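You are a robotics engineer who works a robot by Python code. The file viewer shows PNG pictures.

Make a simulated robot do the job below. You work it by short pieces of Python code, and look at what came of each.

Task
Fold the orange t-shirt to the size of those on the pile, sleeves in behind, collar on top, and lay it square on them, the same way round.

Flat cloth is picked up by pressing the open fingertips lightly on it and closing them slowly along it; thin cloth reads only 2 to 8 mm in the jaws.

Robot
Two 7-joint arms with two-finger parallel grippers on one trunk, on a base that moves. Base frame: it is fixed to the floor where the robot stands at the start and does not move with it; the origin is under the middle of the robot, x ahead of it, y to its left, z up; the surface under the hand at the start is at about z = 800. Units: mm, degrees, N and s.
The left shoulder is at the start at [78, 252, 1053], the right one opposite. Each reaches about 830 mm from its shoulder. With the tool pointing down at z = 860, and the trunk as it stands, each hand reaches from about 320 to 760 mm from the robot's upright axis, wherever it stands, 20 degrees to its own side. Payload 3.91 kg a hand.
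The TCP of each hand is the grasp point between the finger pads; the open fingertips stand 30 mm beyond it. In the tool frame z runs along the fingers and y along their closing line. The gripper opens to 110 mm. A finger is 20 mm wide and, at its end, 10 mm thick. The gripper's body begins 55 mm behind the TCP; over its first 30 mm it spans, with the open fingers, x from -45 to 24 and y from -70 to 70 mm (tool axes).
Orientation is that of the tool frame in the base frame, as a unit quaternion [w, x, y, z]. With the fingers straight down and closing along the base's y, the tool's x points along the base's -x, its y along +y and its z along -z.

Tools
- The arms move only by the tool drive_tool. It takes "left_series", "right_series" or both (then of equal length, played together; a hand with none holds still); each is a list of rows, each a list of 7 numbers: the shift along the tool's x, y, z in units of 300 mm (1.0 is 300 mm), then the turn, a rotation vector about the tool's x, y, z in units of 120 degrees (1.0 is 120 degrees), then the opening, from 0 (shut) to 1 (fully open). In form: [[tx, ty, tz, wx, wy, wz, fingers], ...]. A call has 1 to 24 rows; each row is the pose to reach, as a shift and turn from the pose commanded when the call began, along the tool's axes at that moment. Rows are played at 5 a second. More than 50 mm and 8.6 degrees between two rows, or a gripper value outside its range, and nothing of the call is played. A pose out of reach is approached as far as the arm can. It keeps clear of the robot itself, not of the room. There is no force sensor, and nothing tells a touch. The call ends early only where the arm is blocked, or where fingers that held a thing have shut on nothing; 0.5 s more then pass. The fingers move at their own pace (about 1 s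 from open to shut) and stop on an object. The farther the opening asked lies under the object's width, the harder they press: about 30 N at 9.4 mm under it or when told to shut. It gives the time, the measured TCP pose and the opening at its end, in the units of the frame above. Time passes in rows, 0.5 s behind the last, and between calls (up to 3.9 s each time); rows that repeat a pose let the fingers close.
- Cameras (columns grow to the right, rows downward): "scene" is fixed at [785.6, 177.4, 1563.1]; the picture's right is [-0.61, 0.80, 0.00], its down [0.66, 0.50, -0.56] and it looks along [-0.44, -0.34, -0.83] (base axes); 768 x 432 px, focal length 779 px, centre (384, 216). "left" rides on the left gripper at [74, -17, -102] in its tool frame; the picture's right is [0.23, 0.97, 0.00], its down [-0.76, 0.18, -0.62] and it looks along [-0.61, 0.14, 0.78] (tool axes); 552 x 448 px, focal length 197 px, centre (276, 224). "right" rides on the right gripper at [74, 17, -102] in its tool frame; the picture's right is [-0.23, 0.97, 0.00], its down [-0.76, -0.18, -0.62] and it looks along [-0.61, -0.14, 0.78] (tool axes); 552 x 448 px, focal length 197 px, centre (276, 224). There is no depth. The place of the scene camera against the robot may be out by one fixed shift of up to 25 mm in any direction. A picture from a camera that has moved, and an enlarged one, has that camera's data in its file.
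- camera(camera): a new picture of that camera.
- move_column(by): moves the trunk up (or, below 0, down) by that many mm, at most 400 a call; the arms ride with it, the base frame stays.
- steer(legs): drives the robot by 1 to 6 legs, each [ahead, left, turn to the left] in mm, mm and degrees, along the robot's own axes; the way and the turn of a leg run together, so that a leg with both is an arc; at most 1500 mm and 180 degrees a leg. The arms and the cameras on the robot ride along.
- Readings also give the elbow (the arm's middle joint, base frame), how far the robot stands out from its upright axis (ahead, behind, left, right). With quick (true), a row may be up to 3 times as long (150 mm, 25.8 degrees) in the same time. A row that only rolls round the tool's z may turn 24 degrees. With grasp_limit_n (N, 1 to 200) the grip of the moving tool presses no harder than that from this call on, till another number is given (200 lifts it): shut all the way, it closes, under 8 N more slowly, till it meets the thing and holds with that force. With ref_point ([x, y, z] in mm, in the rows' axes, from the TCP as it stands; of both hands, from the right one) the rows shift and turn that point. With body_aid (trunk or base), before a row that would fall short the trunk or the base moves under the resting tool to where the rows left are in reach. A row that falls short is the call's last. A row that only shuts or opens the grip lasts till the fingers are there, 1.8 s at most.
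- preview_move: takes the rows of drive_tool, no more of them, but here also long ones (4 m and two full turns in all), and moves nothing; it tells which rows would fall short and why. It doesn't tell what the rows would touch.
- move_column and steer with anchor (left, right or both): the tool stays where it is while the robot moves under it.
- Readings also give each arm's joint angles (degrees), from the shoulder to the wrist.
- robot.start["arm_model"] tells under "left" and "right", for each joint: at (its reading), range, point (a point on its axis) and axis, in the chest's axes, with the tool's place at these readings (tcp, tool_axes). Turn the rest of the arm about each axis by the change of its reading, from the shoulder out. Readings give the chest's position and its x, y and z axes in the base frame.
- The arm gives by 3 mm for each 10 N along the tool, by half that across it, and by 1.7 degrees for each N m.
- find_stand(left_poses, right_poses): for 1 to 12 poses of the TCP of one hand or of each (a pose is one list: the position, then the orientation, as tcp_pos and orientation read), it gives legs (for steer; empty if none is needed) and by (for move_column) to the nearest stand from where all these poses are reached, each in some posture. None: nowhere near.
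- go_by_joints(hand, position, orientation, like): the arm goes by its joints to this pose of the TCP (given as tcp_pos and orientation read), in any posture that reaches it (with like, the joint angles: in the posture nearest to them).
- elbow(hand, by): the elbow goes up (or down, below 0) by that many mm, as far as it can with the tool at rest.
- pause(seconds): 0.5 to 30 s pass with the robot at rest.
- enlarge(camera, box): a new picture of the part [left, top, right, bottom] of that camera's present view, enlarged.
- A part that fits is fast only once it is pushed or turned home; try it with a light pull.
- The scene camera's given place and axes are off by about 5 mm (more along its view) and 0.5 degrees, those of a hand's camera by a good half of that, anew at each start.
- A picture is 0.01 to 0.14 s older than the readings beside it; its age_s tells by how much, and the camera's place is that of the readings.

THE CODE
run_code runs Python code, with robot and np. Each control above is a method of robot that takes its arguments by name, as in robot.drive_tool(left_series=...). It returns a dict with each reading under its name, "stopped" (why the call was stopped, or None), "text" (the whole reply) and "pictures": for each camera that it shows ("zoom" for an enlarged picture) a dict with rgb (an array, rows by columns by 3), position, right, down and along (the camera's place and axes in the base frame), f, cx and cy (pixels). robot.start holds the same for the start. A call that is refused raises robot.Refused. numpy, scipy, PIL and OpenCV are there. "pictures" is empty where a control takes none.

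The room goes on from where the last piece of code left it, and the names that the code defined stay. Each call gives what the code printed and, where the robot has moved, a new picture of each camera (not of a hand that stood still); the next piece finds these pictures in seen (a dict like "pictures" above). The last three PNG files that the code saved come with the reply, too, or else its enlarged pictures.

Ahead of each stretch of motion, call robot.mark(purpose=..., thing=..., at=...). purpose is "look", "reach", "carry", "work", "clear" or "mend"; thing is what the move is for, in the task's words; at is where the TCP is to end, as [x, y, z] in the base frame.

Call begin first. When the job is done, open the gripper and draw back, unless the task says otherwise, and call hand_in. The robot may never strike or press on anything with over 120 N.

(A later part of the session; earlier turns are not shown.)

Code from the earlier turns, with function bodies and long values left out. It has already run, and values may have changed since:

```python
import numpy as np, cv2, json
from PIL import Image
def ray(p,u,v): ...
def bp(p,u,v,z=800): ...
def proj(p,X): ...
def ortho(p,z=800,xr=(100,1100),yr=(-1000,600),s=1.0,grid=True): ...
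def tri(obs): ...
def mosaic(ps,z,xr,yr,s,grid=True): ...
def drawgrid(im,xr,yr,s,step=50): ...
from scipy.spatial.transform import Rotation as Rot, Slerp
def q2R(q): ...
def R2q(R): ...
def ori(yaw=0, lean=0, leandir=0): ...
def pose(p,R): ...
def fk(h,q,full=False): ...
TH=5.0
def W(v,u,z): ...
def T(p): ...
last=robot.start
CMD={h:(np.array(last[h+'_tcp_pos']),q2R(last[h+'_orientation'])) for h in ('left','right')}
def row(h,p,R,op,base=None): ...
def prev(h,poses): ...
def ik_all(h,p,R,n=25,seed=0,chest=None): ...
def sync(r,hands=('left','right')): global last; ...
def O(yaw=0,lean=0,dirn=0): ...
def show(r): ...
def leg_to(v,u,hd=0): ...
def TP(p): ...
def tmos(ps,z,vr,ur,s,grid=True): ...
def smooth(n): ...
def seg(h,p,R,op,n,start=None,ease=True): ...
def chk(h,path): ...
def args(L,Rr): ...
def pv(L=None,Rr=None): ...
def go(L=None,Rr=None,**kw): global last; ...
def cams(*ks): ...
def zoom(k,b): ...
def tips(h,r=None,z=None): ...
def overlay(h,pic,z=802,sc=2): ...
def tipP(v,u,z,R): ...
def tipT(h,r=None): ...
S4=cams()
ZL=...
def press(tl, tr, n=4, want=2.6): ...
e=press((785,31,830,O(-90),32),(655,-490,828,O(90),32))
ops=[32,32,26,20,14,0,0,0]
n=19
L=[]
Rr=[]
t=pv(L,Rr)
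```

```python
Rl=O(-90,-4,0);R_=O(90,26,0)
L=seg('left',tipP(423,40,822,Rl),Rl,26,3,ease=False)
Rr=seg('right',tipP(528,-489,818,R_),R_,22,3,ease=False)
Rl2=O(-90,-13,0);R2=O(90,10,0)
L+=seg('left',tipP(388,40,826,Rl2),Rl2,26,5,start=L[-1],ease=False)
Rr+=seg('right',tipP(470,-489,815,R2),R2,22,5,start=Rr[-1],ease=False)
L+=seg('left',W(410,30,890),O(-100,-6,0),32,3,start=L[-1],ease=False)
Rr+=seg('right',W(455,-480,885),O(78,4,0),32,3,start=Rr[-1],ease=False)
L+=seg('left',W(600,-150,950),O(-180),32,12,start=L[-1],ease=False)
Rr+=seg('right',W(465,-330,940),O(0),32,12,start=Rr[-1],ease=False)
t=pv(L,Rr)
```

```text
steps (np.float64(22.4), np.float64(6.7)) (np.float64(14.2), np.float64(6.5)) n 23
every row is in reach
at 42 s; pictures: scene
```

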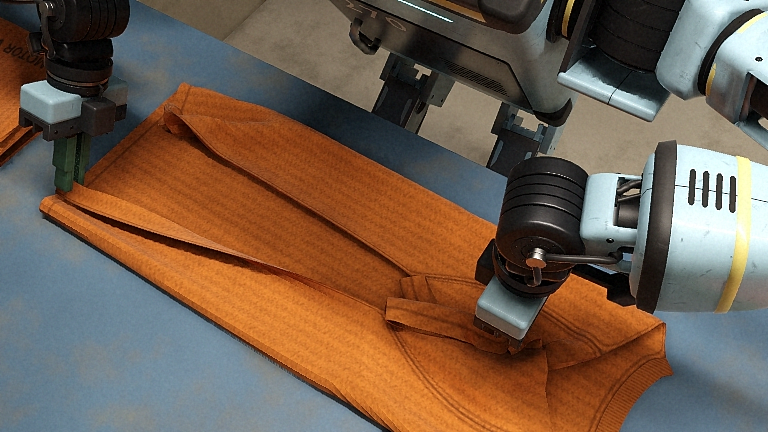

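```python
def base_now():
    x,y,a=last['robot x, y, heading'];return np.array([x,y,0.]),Rot.from_euler('z',a,degrees=True)
def xf(stand,p,R):
    b,Rb=base_now();bs=W(stand[0],stand[1],0);Rs=Rot.from_euler('z',TH+stand[2],degrees=True)
    M=Rb*Rs.inv();return b+M.apply(np.array(p)-bs),M*R
def pvl(seq,pre=None):
    # seq: list of (stand,(pL,RL),(pR,RR))
    L=[row('left',*xf(s,*a),20) for s,a,b in seq];Rr=[row('right',*xf(s,*b),20) for s,a,b in seq]
    if pre: L=[row('left',*x) for x in pre[0]]+L;Rr=[row('right',*x) for x in pre[1]]+Rr
    return robot.preview_move(left_series=L,right_series=Rr)['text']
def both(st,u,z,lean,vl=552,vr=352):
    Rl=O(-180,lean,-90);R_=O(0,lean,-90)
    return (st,(tipP(vl,u,z,Rl),Rl),(tipP(vr,u,z,R_),R_))
pre=([L[10],L[-1]],[Rr[10],Rr[-1]])
for vb in (-30,-70):
  for ub in (-400,-450,-500):
    st=(vb,ub,0)
    print(st,'hem',pvl([both(st,-481,880,0),both(st,-481,800,0),both(st,-380,900,10)],pre))
  for ub in (-100,-50,0):
    st=(vb,ub,0)
    print(st,'lay',pvl([both(st,ub+30,900,15),both(st,120,825,30),both(st,100,900,10),both(st,-150,880,0),both(st,-150,800,0)],pre))
```

```text
(-30, -400, 0) hem every row is in reach
(-30, -450, 0) hem every row is in reach
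(-30, -500, 0) hem every row is in reach
(-30, -100, 0) lay right hand would fall short: row 4, 5, 6 (row 4: the arm would meet the robot's body; short by 149.0 mm and 12.0 degrees; another posture of the arm reaches the last pose; with body_aid the robot looks for a place from which the rows are in reach)
(-30, -50, 0) lay left hand would fall short: row 6 (row 6: the arm would meet the robot's body; short by 8.0 mm and 0.0 degrees; another posture of the arm reaches the last pose; with body_aid the robot looks for a place from which the rows are in reach)
right hand would fall short: row 4, 5 (row 4: the arm would meet the robot's body; short by 94.0 mm and 9.0 degrees; another posture of the arm reaches the last pose; with body_aid the robot looks for a place from which the rows are in reach)
(-30, 0, 0) lay left hand would fall short: row 6, 7 (row 6: the arm would meet the robot's body; short by 53.0 mm and 2.0 degrees; no clear posture reaches the last pose from here; it does with the base 100.0 mm ahead and 0.0 to the left; it does with the tool turned by [-10.0, -11.0, 0.0] degrees about the base axes; with body_aid the robot looks for a place from which the rows are in reach)
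right hand would fall short: row 4, 5 (row 4: the arm would meet the robot's body; short by 52.0 mm and 7.0 degrees; another posture of the arm reaches the last pose; with body_aid the robot looks for a place from which the rows are in reach)
(-70, -400, 0) hem left hand would fall short: row 3, 4 (row 3: the arm would meet the robot's body; short by 20.0 mm and 0.0 degrees; another posture of the arm reaches the last pose; with body_aid the robot looks for a place from which the rows are in reach)
(-70, -450, 0) hem every row is in reach
(-70, -500, 0) hem every row is in reach
(-70, -100, 0) lay right hand would fall short: row 4, 5, 6 (row 4: the arm would meet the robot's body; short by 149.0 mm and 12.0 degrees; another posture of the arm reaches the last pose; with body_aid the robot looks for a place from which the rows are in reach)
(-70, -50, 0) lay left hand would fall short: row 6, 7 (row 6: the arm would meet the robot's body; short by 39.0 mm and 2.0 degrees; no clear posture reaches the last pose from here; it does with the base 100.0 mm ahead and 0.0 to the left; it does with the tool turned by [3.0, -30.0, 0.0] degrees about the base axes; with body_aid the robot looks for a place from which the rows are in reach)
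right hand would fall short: row 4, 5 (row 4: the arm would meet the robot's body; short by 104.0 mm and 10.0 degrees; another posture of the arm reaches the last pose; with body_aid the robot looks for a place from which the rows are in reach)
(-70, 0, 0) lay left hand would fall short: row 6, 7 (row 6: the arm would meet the robot's body; short by 84.0 mm and 4.0 degrees; no clear posture reaches the last pose from here; it does with the base 71.0 mm ahead and -71.0 to the left; it does with the tool turned by [-19.0, -23.0, 0.0] degrees about the base axes; with body_aid the robot looks for a place from which the rows are in reach)
right hand would fall short: row 4, 5 (row 4: the arm would meet the robot's body; short by 52.0 mm and 7.0 degrees; another posture of the arm reaches the last pose; with body_aid the robot looks for a place from which the rows are in reach)
at 42 s; pictures: scene
```

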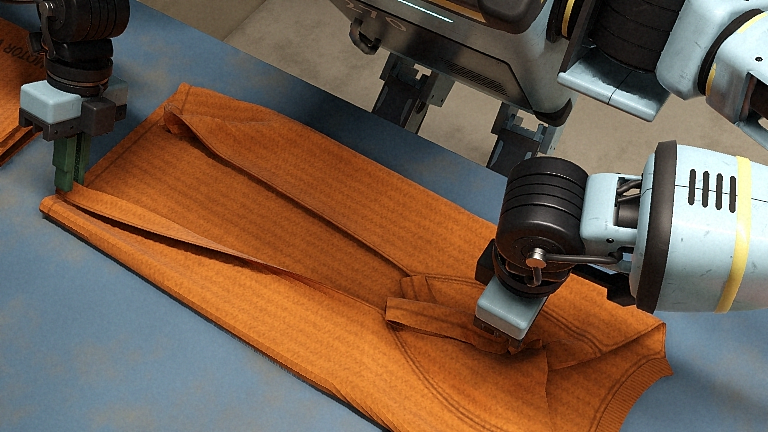

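```python
L=L[:11];Rr=Rr[:11]
L+=seg('left',W(655,-290,945),O(-180),32,13,start=L[-1],ease=False)
Rr+=seg('right',W(455,-300,945),O(0),32,13,start=Rr[-1],ease=False)
t=pv(L,Rr)
if 'every row' in t:
    robot.mark(purpose='clear',thing='orange t-shirt, far side',at=L[-1][0].tolist())
    r=go(L,Rr)
    S5=cams()
    Image.fromarray(tmos([S5['scene']],805,(200,800),(-650,320),1.3)).save('a.png')
    Image.fromarray(tmos([S5['left']],805,(200,800),(-650,320),1.3)).save('b.png')
    Image.fromarray(tmos([S5['right']],805,(200,800),(-650,320),1.3)).save('c.png')
```

```text
steps (np.float64(31.3), np.float64(6.2)) (np.float64(14.6), np.float64(6.0)) n 24
every row is in reach
t 47.2 stopped None base [102.7, -218.8, 4.9] [  83.2 -226.9]
left T [ 654.6 -289.3  944.9] err [-0.4  0.7 -0.1] open 31.7 q [134.7, -4.8, -94.7, 57.5, 103.3, -91.6, -118.2] elb [ 485.   -31.4 1119. ]
right T [ 455.  -300.1  945. ] err [-0.  -0.1 -0. ] open 32.3 q [149.2, 27.2, -101.1, 124.4, 110.7, -78.5, 92.5] elb [ 443.1 -603.8 1186.2]
at 47 s; pictures: scene, right, left, a.png, b.png, c.png
```

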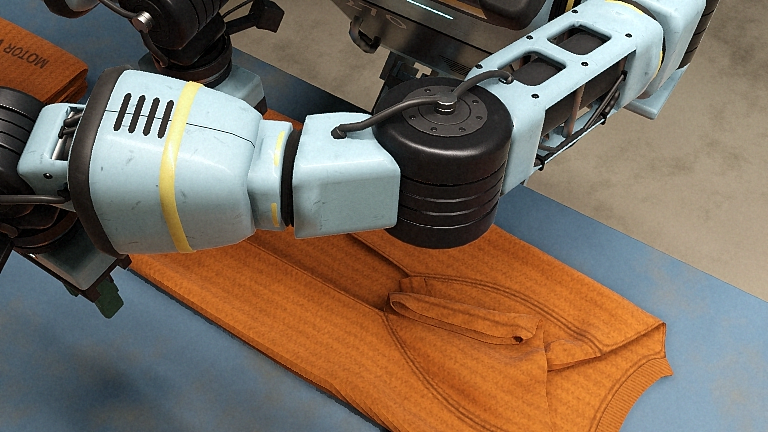

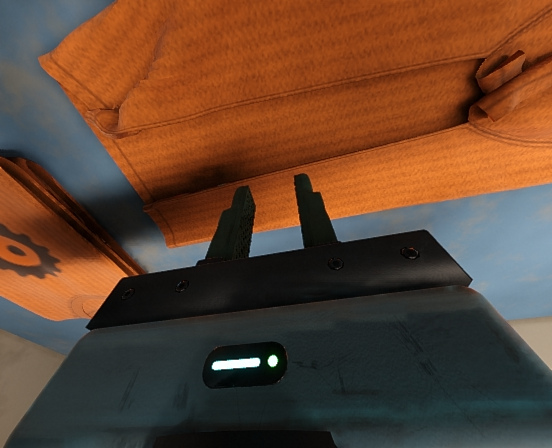

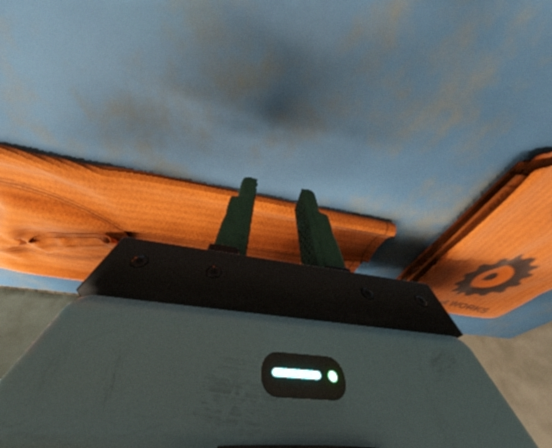

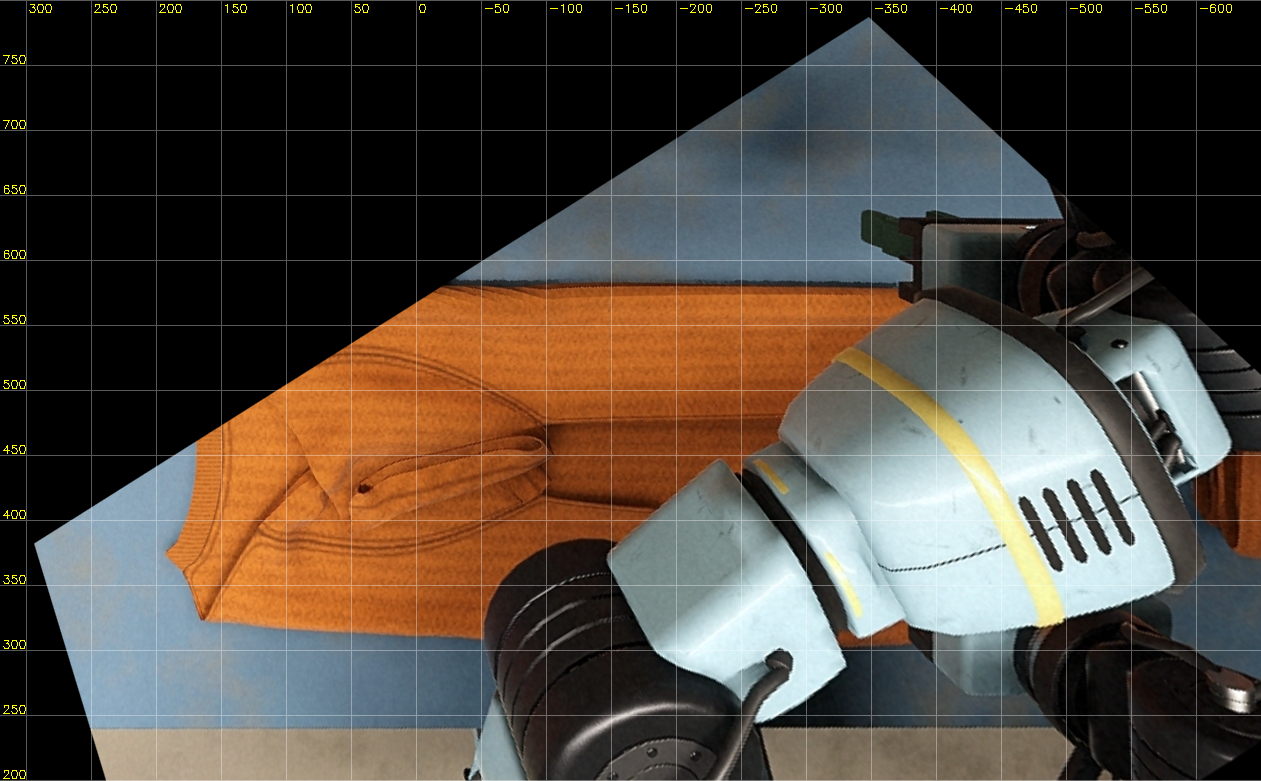

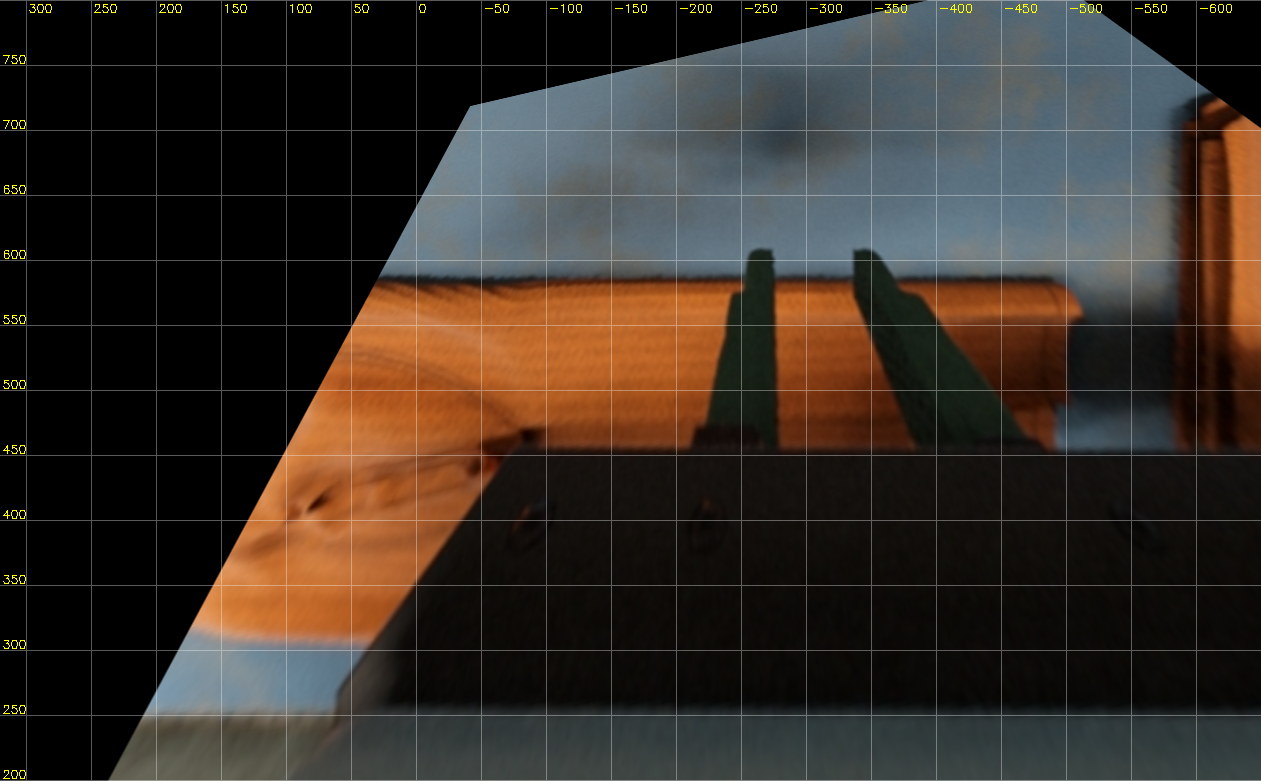

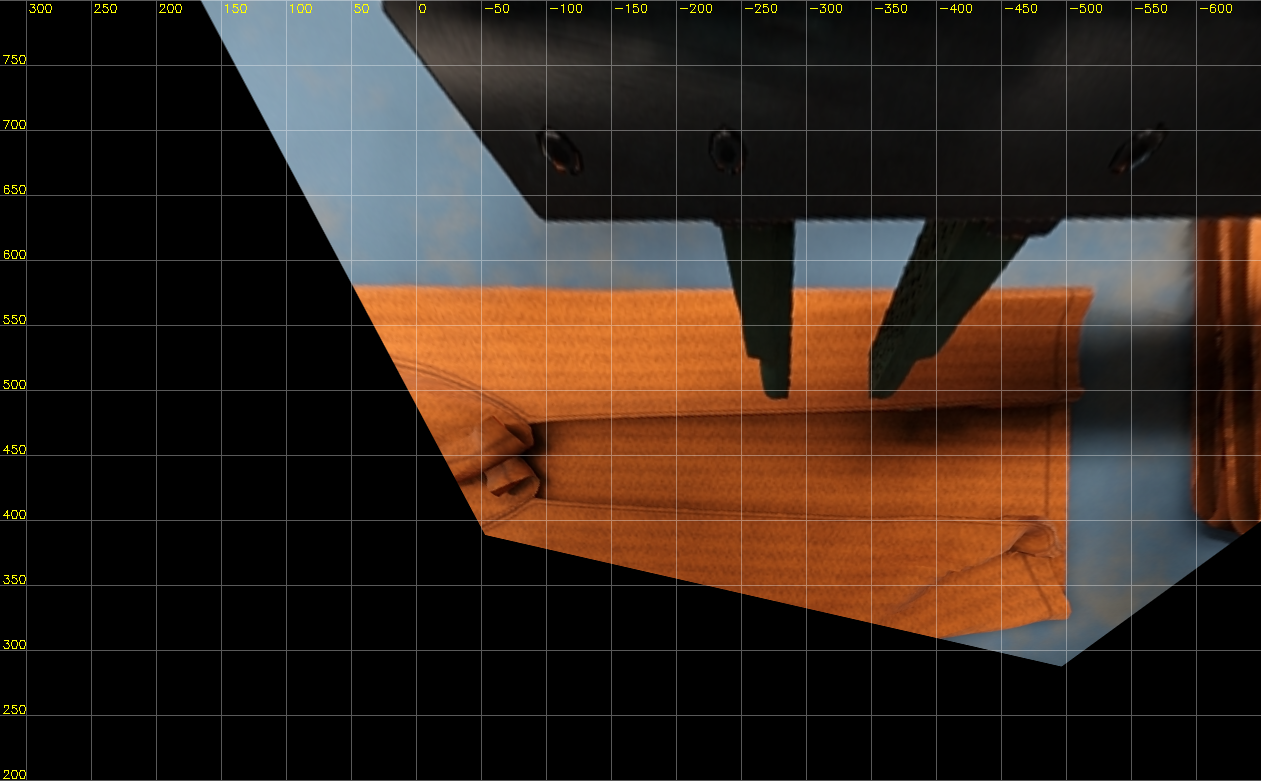

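```python
lg=leg_to(-20,-412);print(lg)
robot.mark(purpose='reach',thing='orange t-shirt, hem corners',at=W(552,-478,945).tolist())
r=robot.steer(legs=[lg]);sync(r);show(r)
S6=cams()
Image.fromarray(tmos([S6['left']],803,(250,700),(-700,-300),2.2)).save('a.png')
Image.fromarray(tmos([S6['right']],803,(250,700),(-700,-300),2.2)).save('b.png')
```

```text
[-103.07797851658931, -185.17175177096547, 0.09999999999999964]
t 49.8 stopped None base [21.8, -411.9, 5.8] [ -14.2 -412.2]
left T [ 554.9 -471.6  945. ] err [0. 0. 0.] open 31.7 q [134.7, -4.8, -94.7, 57.6, 103.3, -91.6, -118.1] elb [ 382.8 -215.2 1120.1]
right T [ 354.6 -484.8  945.2] err [0. 0. 0.] open 32.3 q [149.2, 27.3, -101.0, 124.5, 110.7, -78.5, 92.5] elb [ 345.6 -788.2 1186.1]
at 50 s; pictures: scene, right, left, a.png, b.png
```

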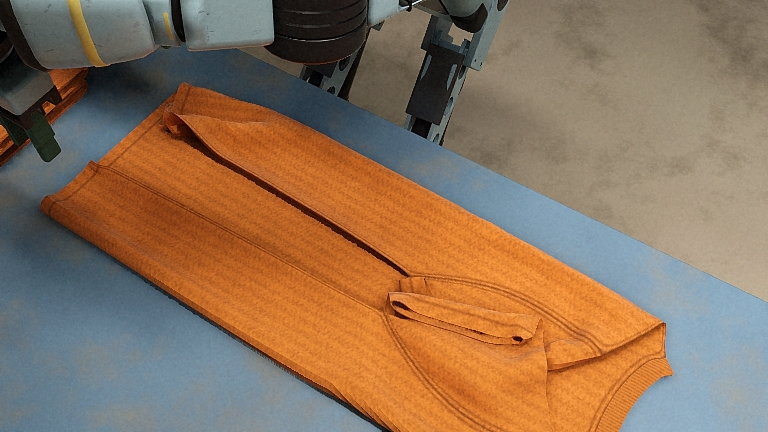

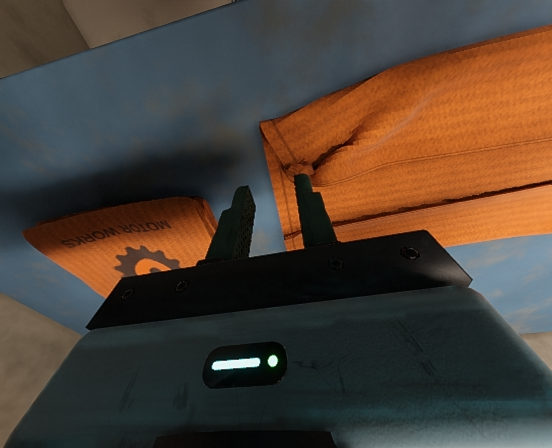

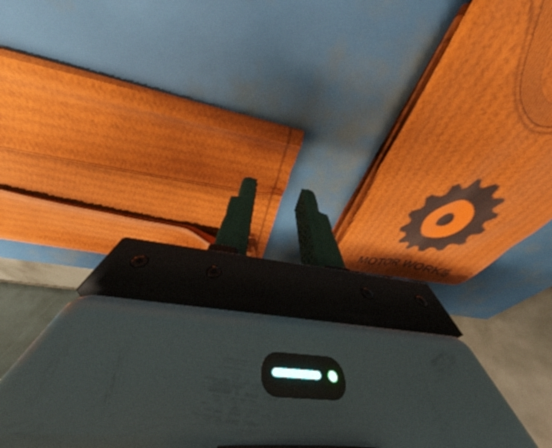

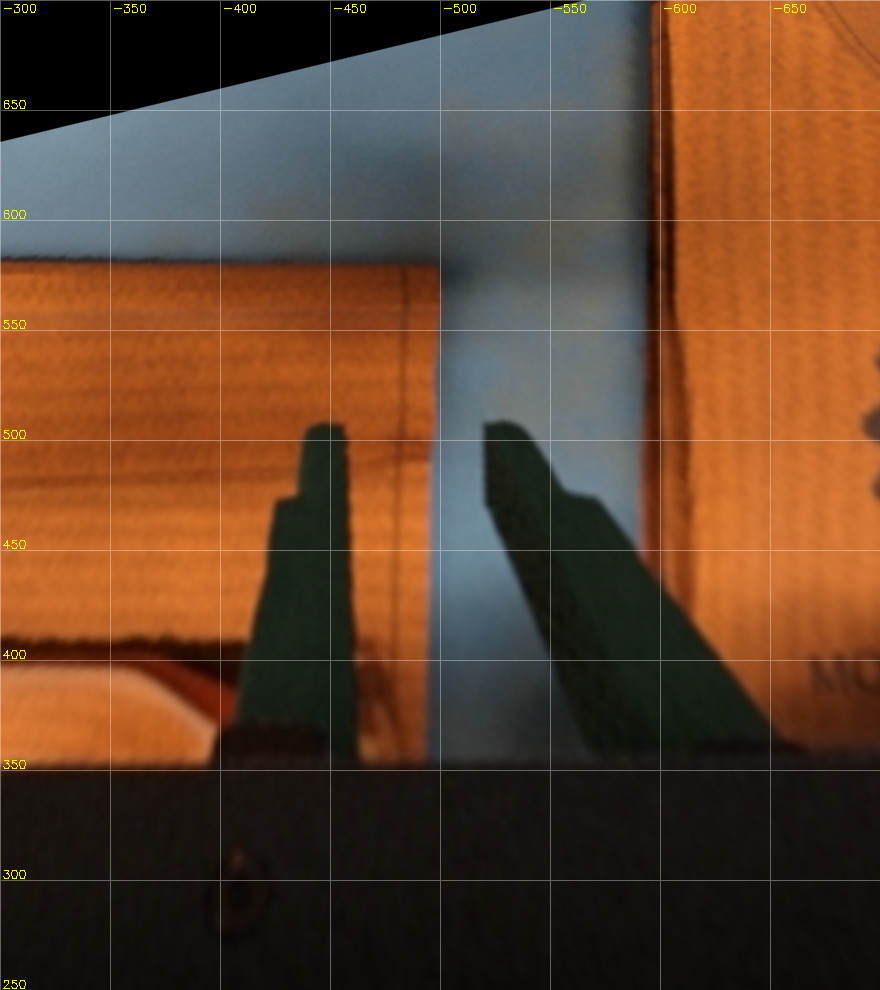

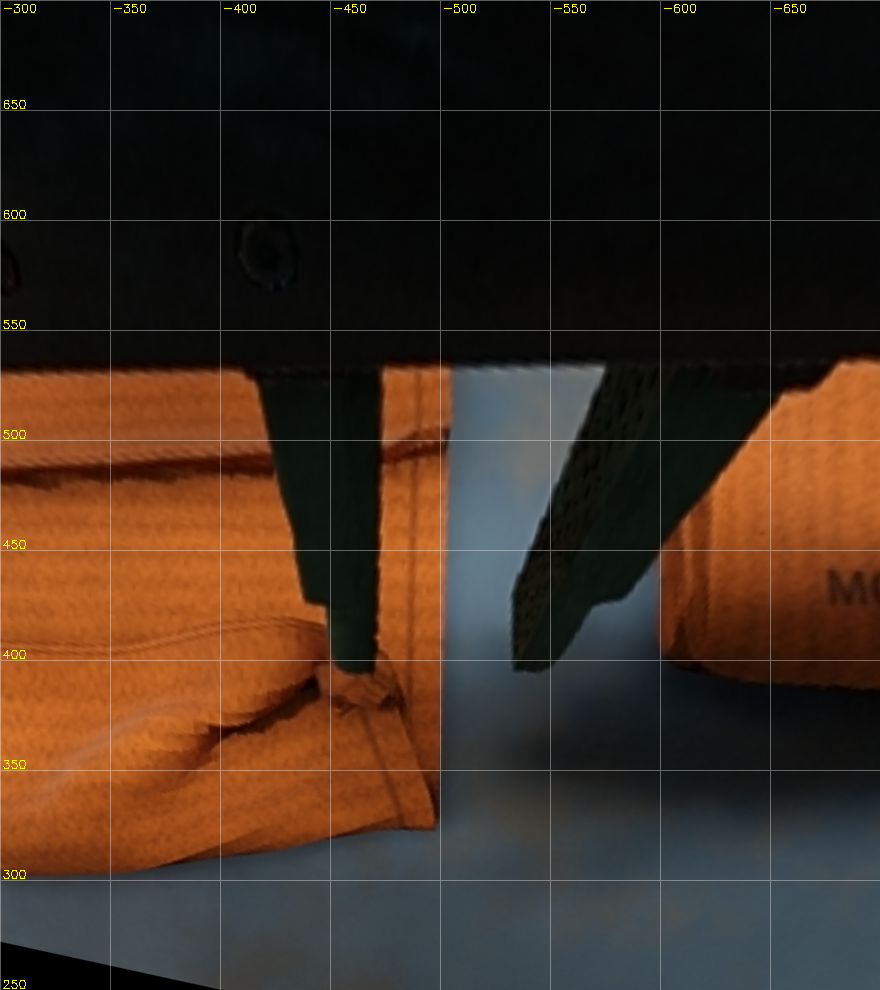

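```python
robot.mark(purpose='reach',thing='orange t-shirt, hem corners',at=W(552,-468,827).tolist())
L=seg('left',W(552,-468,827),O(-180),36,9);Rr=seg('right',W(346,-466,829.5),O(0),36,9)
t=pv(L,Rr)
if 'every row' in t:
    r=go(L,Rr)
    ZL2=zoom('left',[180,80,380,242]);ZR2=zoom('right',[170,80,370,242])
```

```text
steps (np.float64(19.6), np.float64(0.1)) (np.float64(19.5), np.float64(0.1)) n 9
every row is in reach
t 51.9 stopped None base [21.7, -412.2, 5.8] [ -14.3 -412.5]
left T [ 551.9 -468.   831. ] err [-0.1  0.   4. ] open 34.6 q [124.5, -3.4, -99.9, 61.4, 96.3, -81.9, -116.4] elb [ 390.4 -207.7 1059.1]
right T [ 346.1 -465.8  833.6] err [0.1 0.2 4.1] open 35.4 q [138.4, 20.6, -111.1, 125.7, 93.1, -69.2, 102.5] elb [ 377.9 -752.8 1131.2]
at 52 s; pictures: scene, right, left, 116_zoom.png, 117_zoom.png
```

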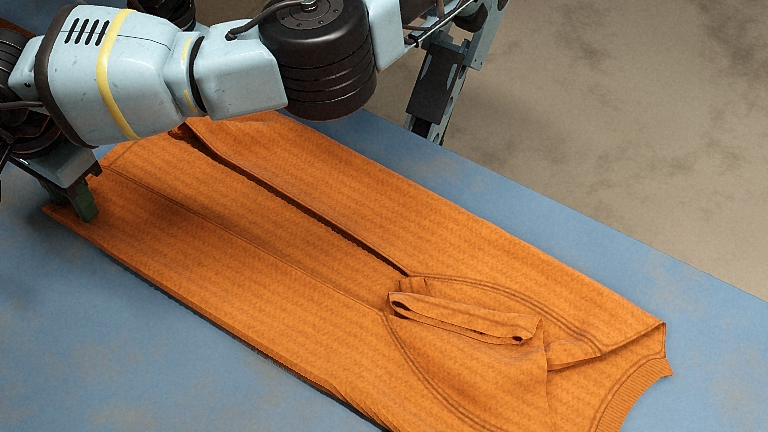

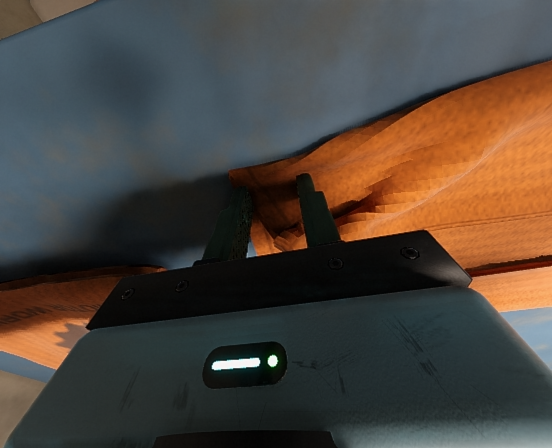

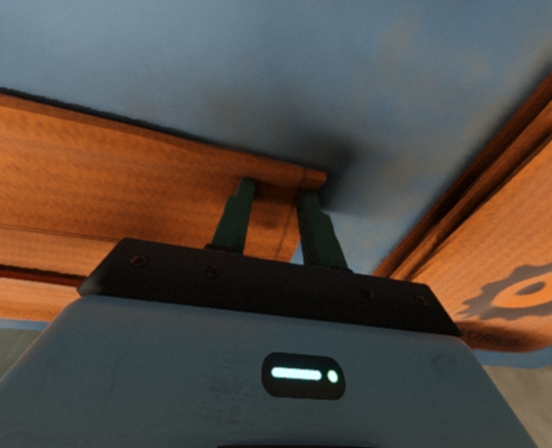

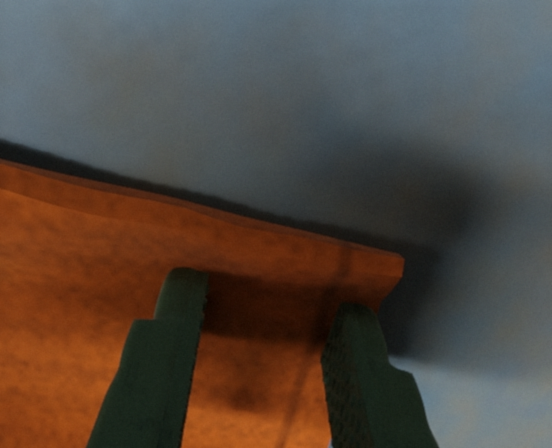

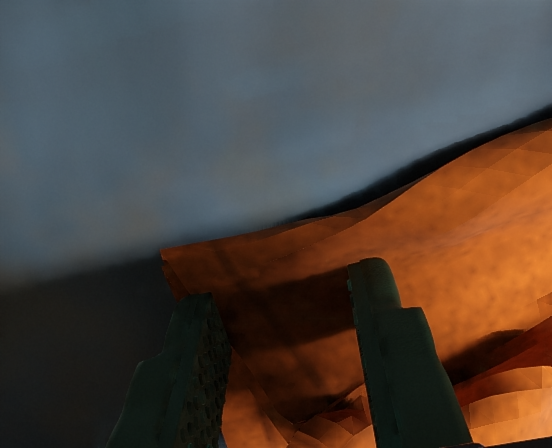

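```python
ops=[30,24,18,12.5,0,0,0]
robot.mark(purpose='work',thing='orange t-shirt, pinch the hem corners',at=W(552,-453,828).tolist())
L=[(W(552,-468+(36-max(o,6))/2,828),O(-180),o) for o in ops]
Rr=[(W(346,-466+(36-max(o,6))/2,830.6),O(0),o) for o in ops]
r=go(L,Rr)
ZL2=zoom('left',[180,110,380,272]);ZR2=zoom('right',[170,110,370,272]);ZS=zoom('scene',[0,110,220,234])
```

```text
t 53.7 stopped None base [21.7, -412.2, 5.8] [ -14.3 -412.5]
left T [ 551.5 -454.8  831.2] err [-0.5 -1.8  3.2] open 7.2 q [124.6, -0.7, -99.7, 64.8, 95.8, -81.6, -115.8] elb [ 392.6 -192.  1059.8]
right T [ 345.5 -450.8  833.1] err [-0.5  0.2  2.5] open 0.0 q [137.9, 17.9, -110.2, 124.0, 93.5, -69.5, 103.5] elb [ 382.3 -738.1 1129.1]
at 54 s; pictures: scene, right, left, 120_zoom.png, 121_zoom.png, 122_zoom.png
```

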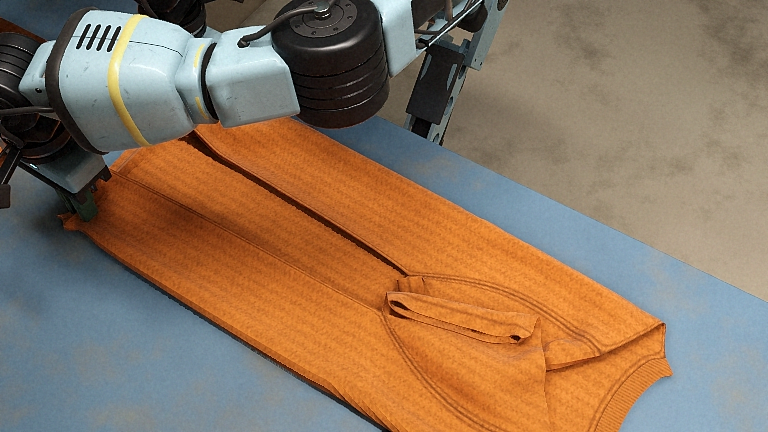

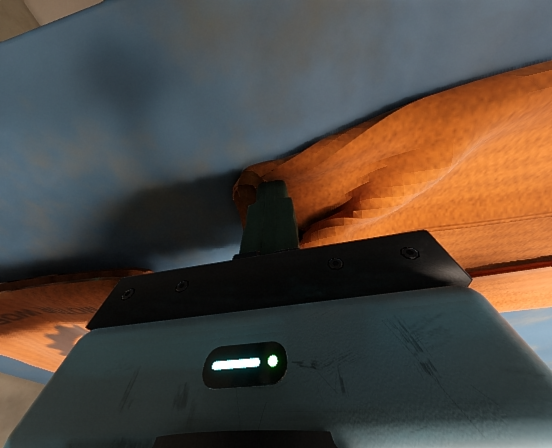

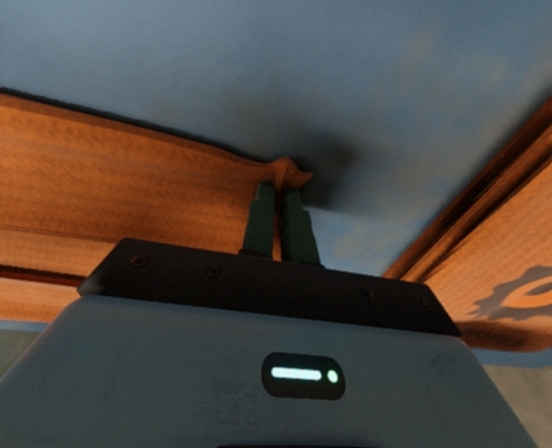

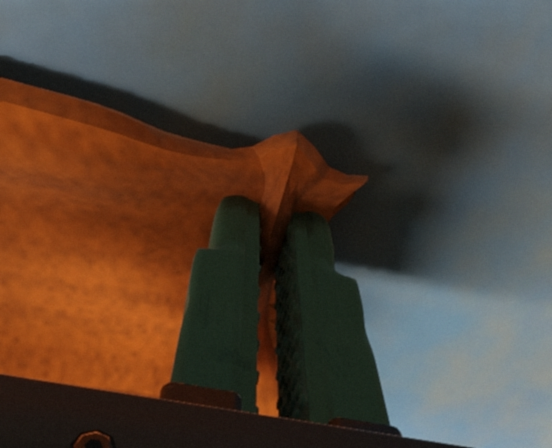

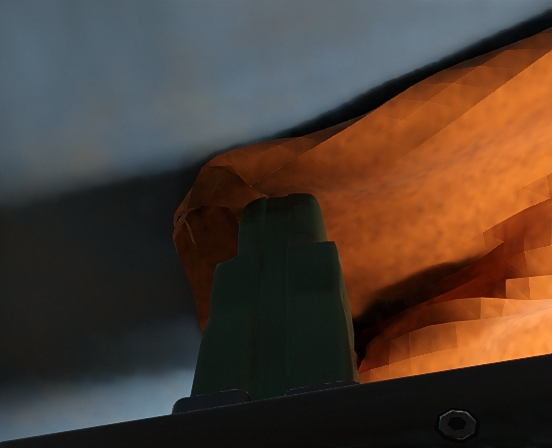

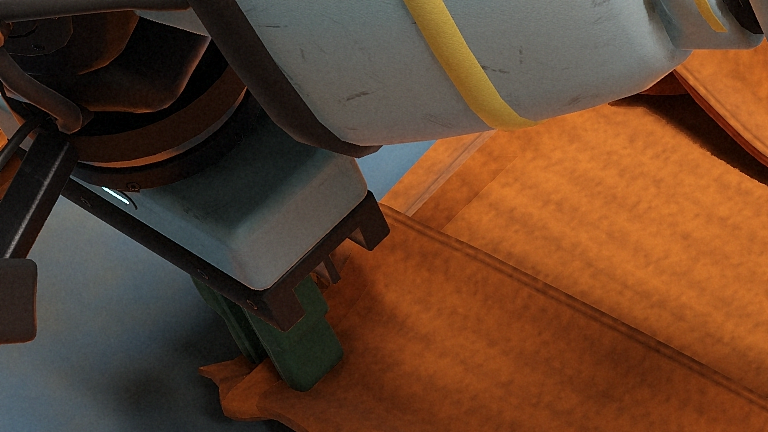

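```python
robot.mark(purpose='mend',thing='orange t-shirt, near hem corner',at=W(350,-456,865).tolist())
Rr=seg('right',W(346,-451,850),O(0),0,2,ease=False)
Rr+=seg('right',W(350,-456,865),O(0),50,4,start=Rr[-1],ease=False)
r=go(None,Rr)
ZR=zoom('right',[170,80,410,275])
Image.fromarray(overlay('right',ZR,804)).save('a.png')
Image.fromarray(tmos([ZR],804,(290,440),(-530,-360),6)).save('b.png')
```

```text
t 55.2 stopped None base [21.7, -412.1, 5.8] [ -14.3 -412.4]
left T [ 551.7 -454.6  831.2] err [-0.3 -1.6  3.2] open 7.2 q [124.7, -0.7, -99.6, 64.9, 95.9, -81.7, -115.8] elb [ 392.7 -190.9 1059.9]
right T [ 349.9 -456.   864.7] err [-0.1 -0.  -0.3] open 50.3 q [141.4, 20.0, -107.5, 124.0, 99.1, -71.5, 100.4] elb [ 374.2 -749.5 1147.9]
at 55 s; pictures: scene, right, a.png, b.png
```

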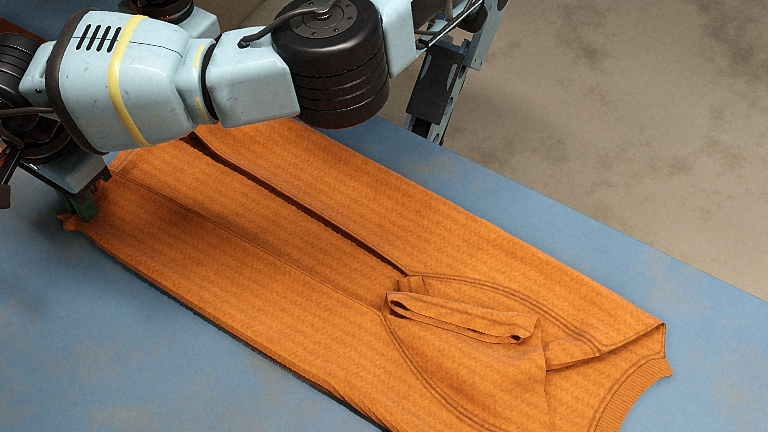

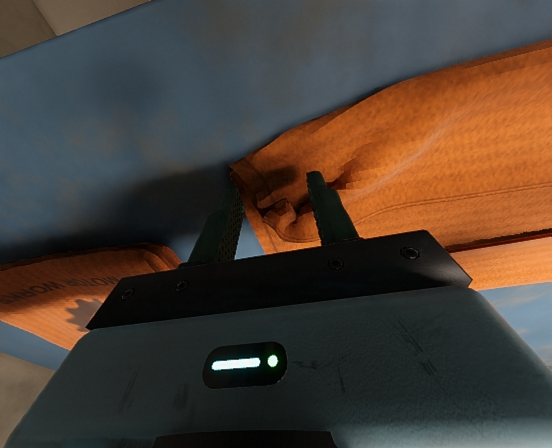

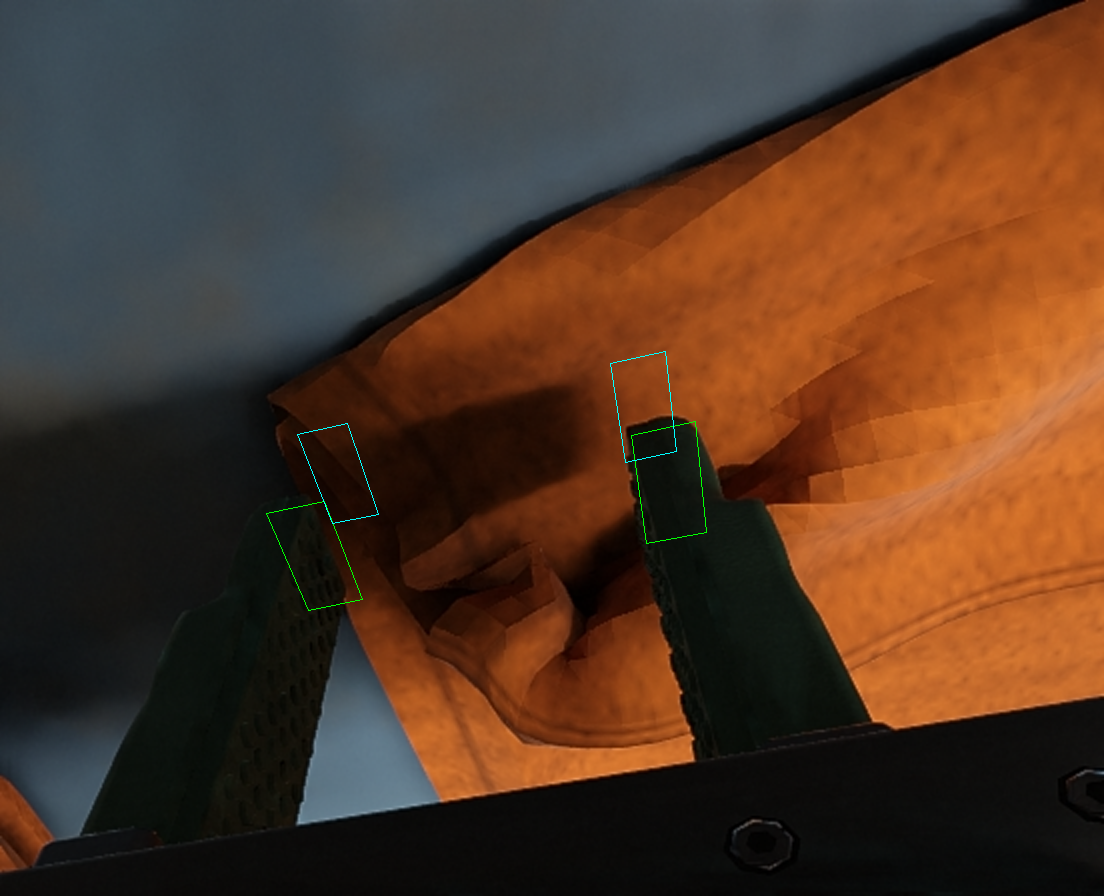

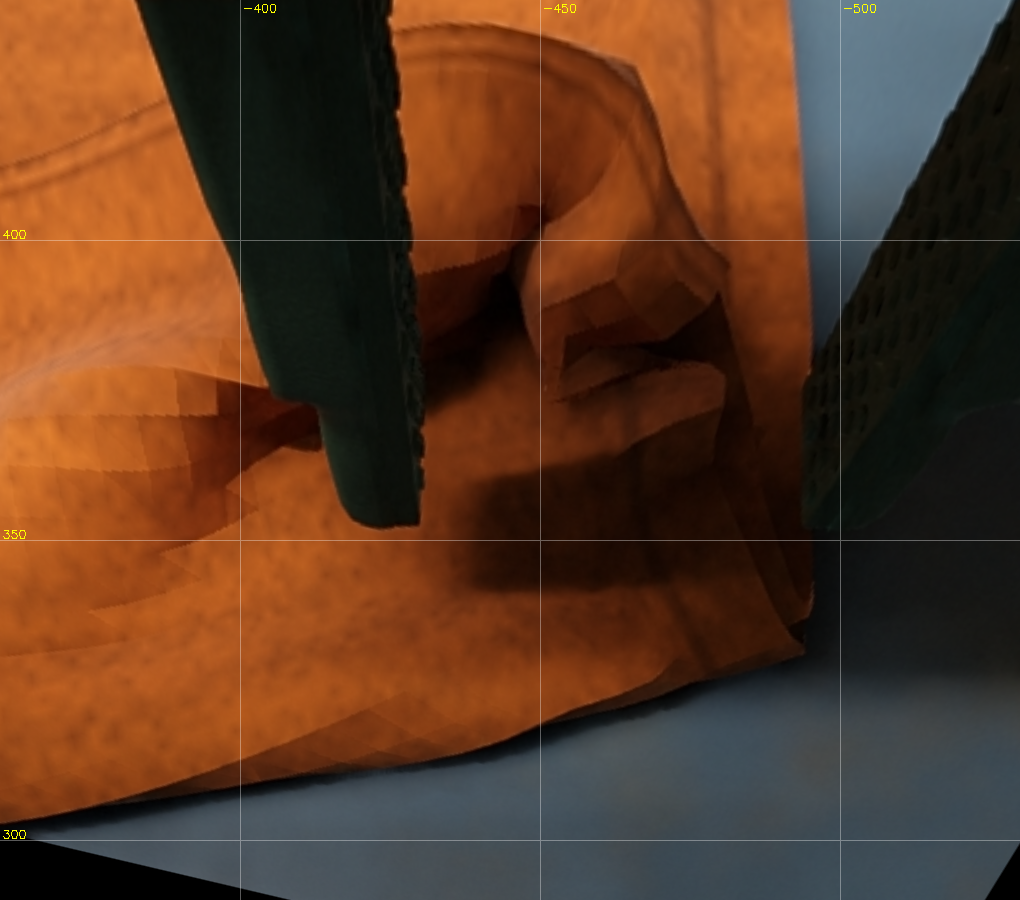

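```python
robot.mark(purpose='mend',thing='orange t-shirt, near hem corner',at=W(345,-428,830).tolist())
Rr=seg('right',W(345,-446,830),O(0),48,5)
Rr+=[(W(345,-446+(48-max(o,7))/2,830),O(0),o) for o in [48,42,36,30,24,18,12.5,0,0,0]]
r=go(None,Rr)
ZR2=zoom('right',[170,110,370,272])
```

```text
t 58.5 stopped None base [21.7, -412.2, 5.8] [ -14.3 -412.5]
left T [ 551.5 -454.5  831.2] err [-0.5 -1.5  3.2] open 7.2 q [124.7, -0.7, -99.6, 64.9, 95.8, -81.7, -115.8] elb [ 392.7 -190.9 1059.9]
right T [ 345.2 -425.2  833.3] err [0.2 0.3 3.3] open 4.6 q [137.2, 13.7, -108.8, 120.7, 94.4, -69.9, 104.3] elb [ 387.3 -713.5 1126. ]
at 58 s; pictures: scene, right, 128_zoom.png
```

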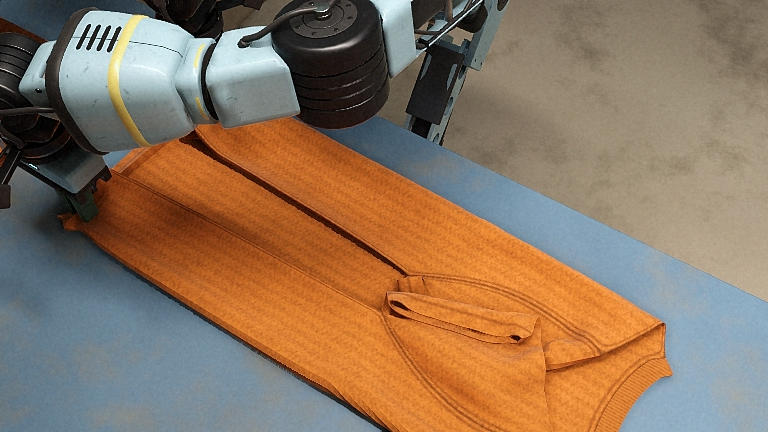

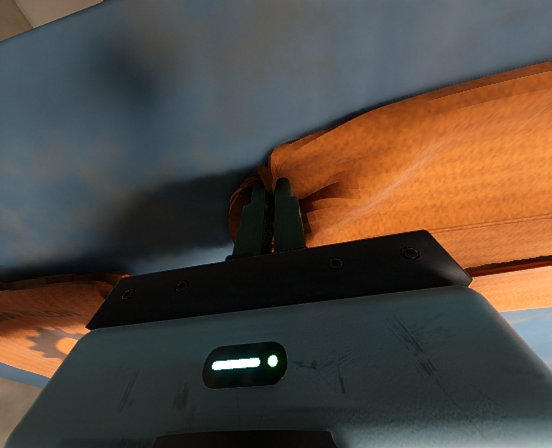

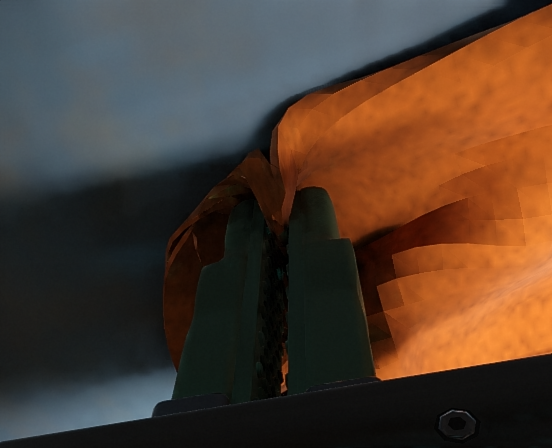

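```python
n=11;L=[];Rr=[]
for s in smooth(n):
    c=s**1.3
    L.append((W(552+2*s,-453+92*c,828+152*s),O(-180),0))
    Rr.append((W(345-6*s,-425+72*c,830+130*s),O(0),0))
t=pv(L,Rr)
if 'every row' in t:
    robot.mark(purpose='work',thing='orange t-shirt, fold the hem up to the shoulders',at=L[-1][0].tolist())
    r=go(L,Rr)
    ZR2=zoom('right',[120,40,440,300]);ZS=zoom('scene',[0,40,400,265])
```

```text
steps (np.float64(24.5), 0) (np.float64(20.5), 0) n 11
every row is in reach
t 61.1 stopped None base [21.7, -412.2, 5.8] [ -14.3 -412.5]
left T [ 553.6 -361.   980.3] err [-0.4 -0.   0.3] open 7.1 q [137.9, 13.7, -92.9, 74.7, 104.1, -94.4, -119.4] elb [ 379.  -108.4 1139. ]
right T [ 339.3 -353.4  960.4] err [ 0.3 -0.4  0.4] open 4.4 q [147.2, 4.5, -94.5, 108.0, 112.3, -80.3, 101.1] elb [ 370.  -658.7 1190.1]
at 61 s; pictures: scene, right, left, 132_zoom.png, 133_zoom.png
```

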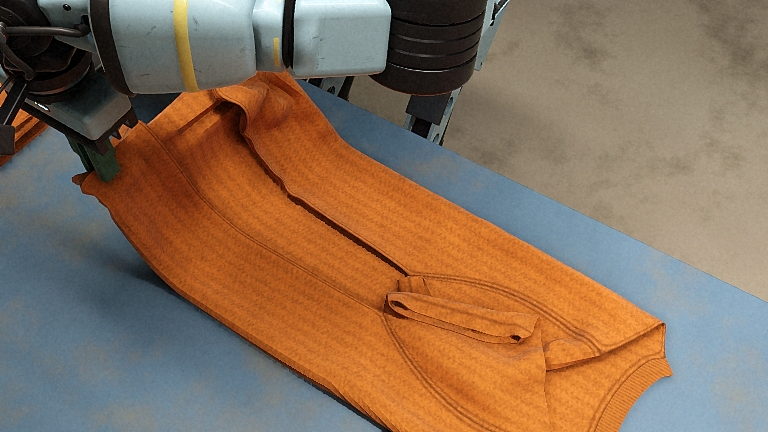

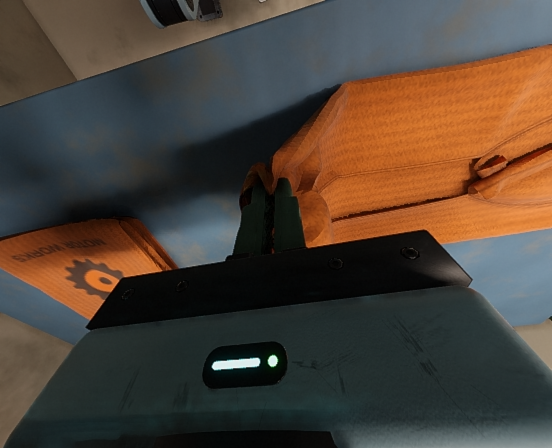

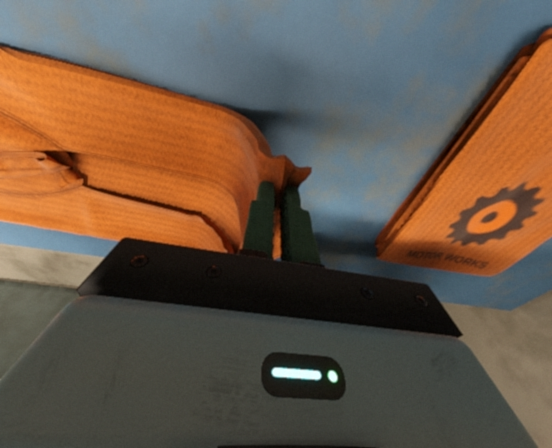

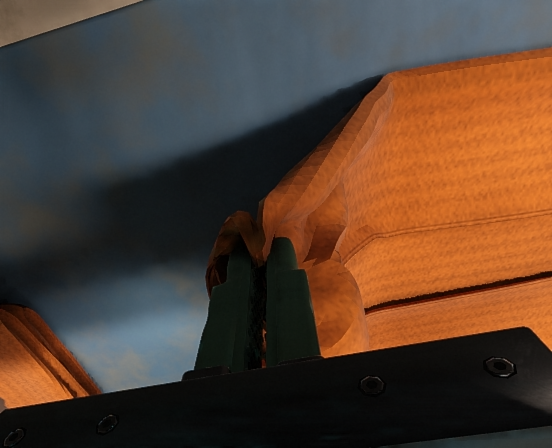

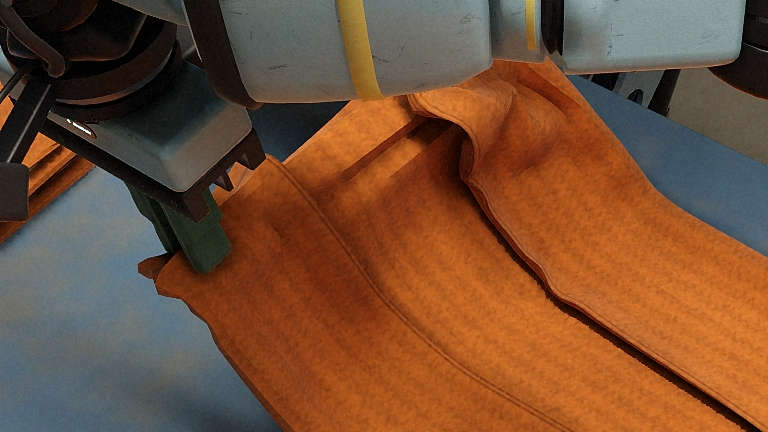

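```python
lg=leg_to(-12,-4,0.5);print(lg)
robot.mark(purpose='work',thing='orange t-shirt, fold the hem up to the shoulders',at=W(556,45,980).tolist())
r=robot.steer(legs=[lg]);sync(r);show(r)
S7=cams()
Image.fromarray(tmos([S7['scene']],808,(200,800),(-500,320),1.4)).save('a.png')
Image.fromarray(tmos([S7['left']],806,(200,800),(-500,320),1.4)).save('b.png')
Image.fromarray(tmos([S7['right']],806,(200,800),(-500,320),1.4)).save('c.png')
```

```text
[6.942475608569137, 408.4707276201746, -0.2999999999999998]
t 65.4 stopped None base [-11.0, -4.0, 5.3] [-11.3  -3. ]
left T [558.6  45.6 979.8] err [0. 0. 0.] open 7.2 q [137.9, 13.7, -92.9, 74.7, 104.1, -94.4, -119.4] elb [ 384.4  299.6 1138. ]
right T [343.9  54.7 960.3] err [0. 0. 0.] open 4.4 q [147.2, 4.5, -94.6, 108.0, 112.2, -80.4, 101.0] elb [ 372.6 -250.4 1190.2]
at 66 s; pictures: scene, right, left, a.png, b.png, c.png
```

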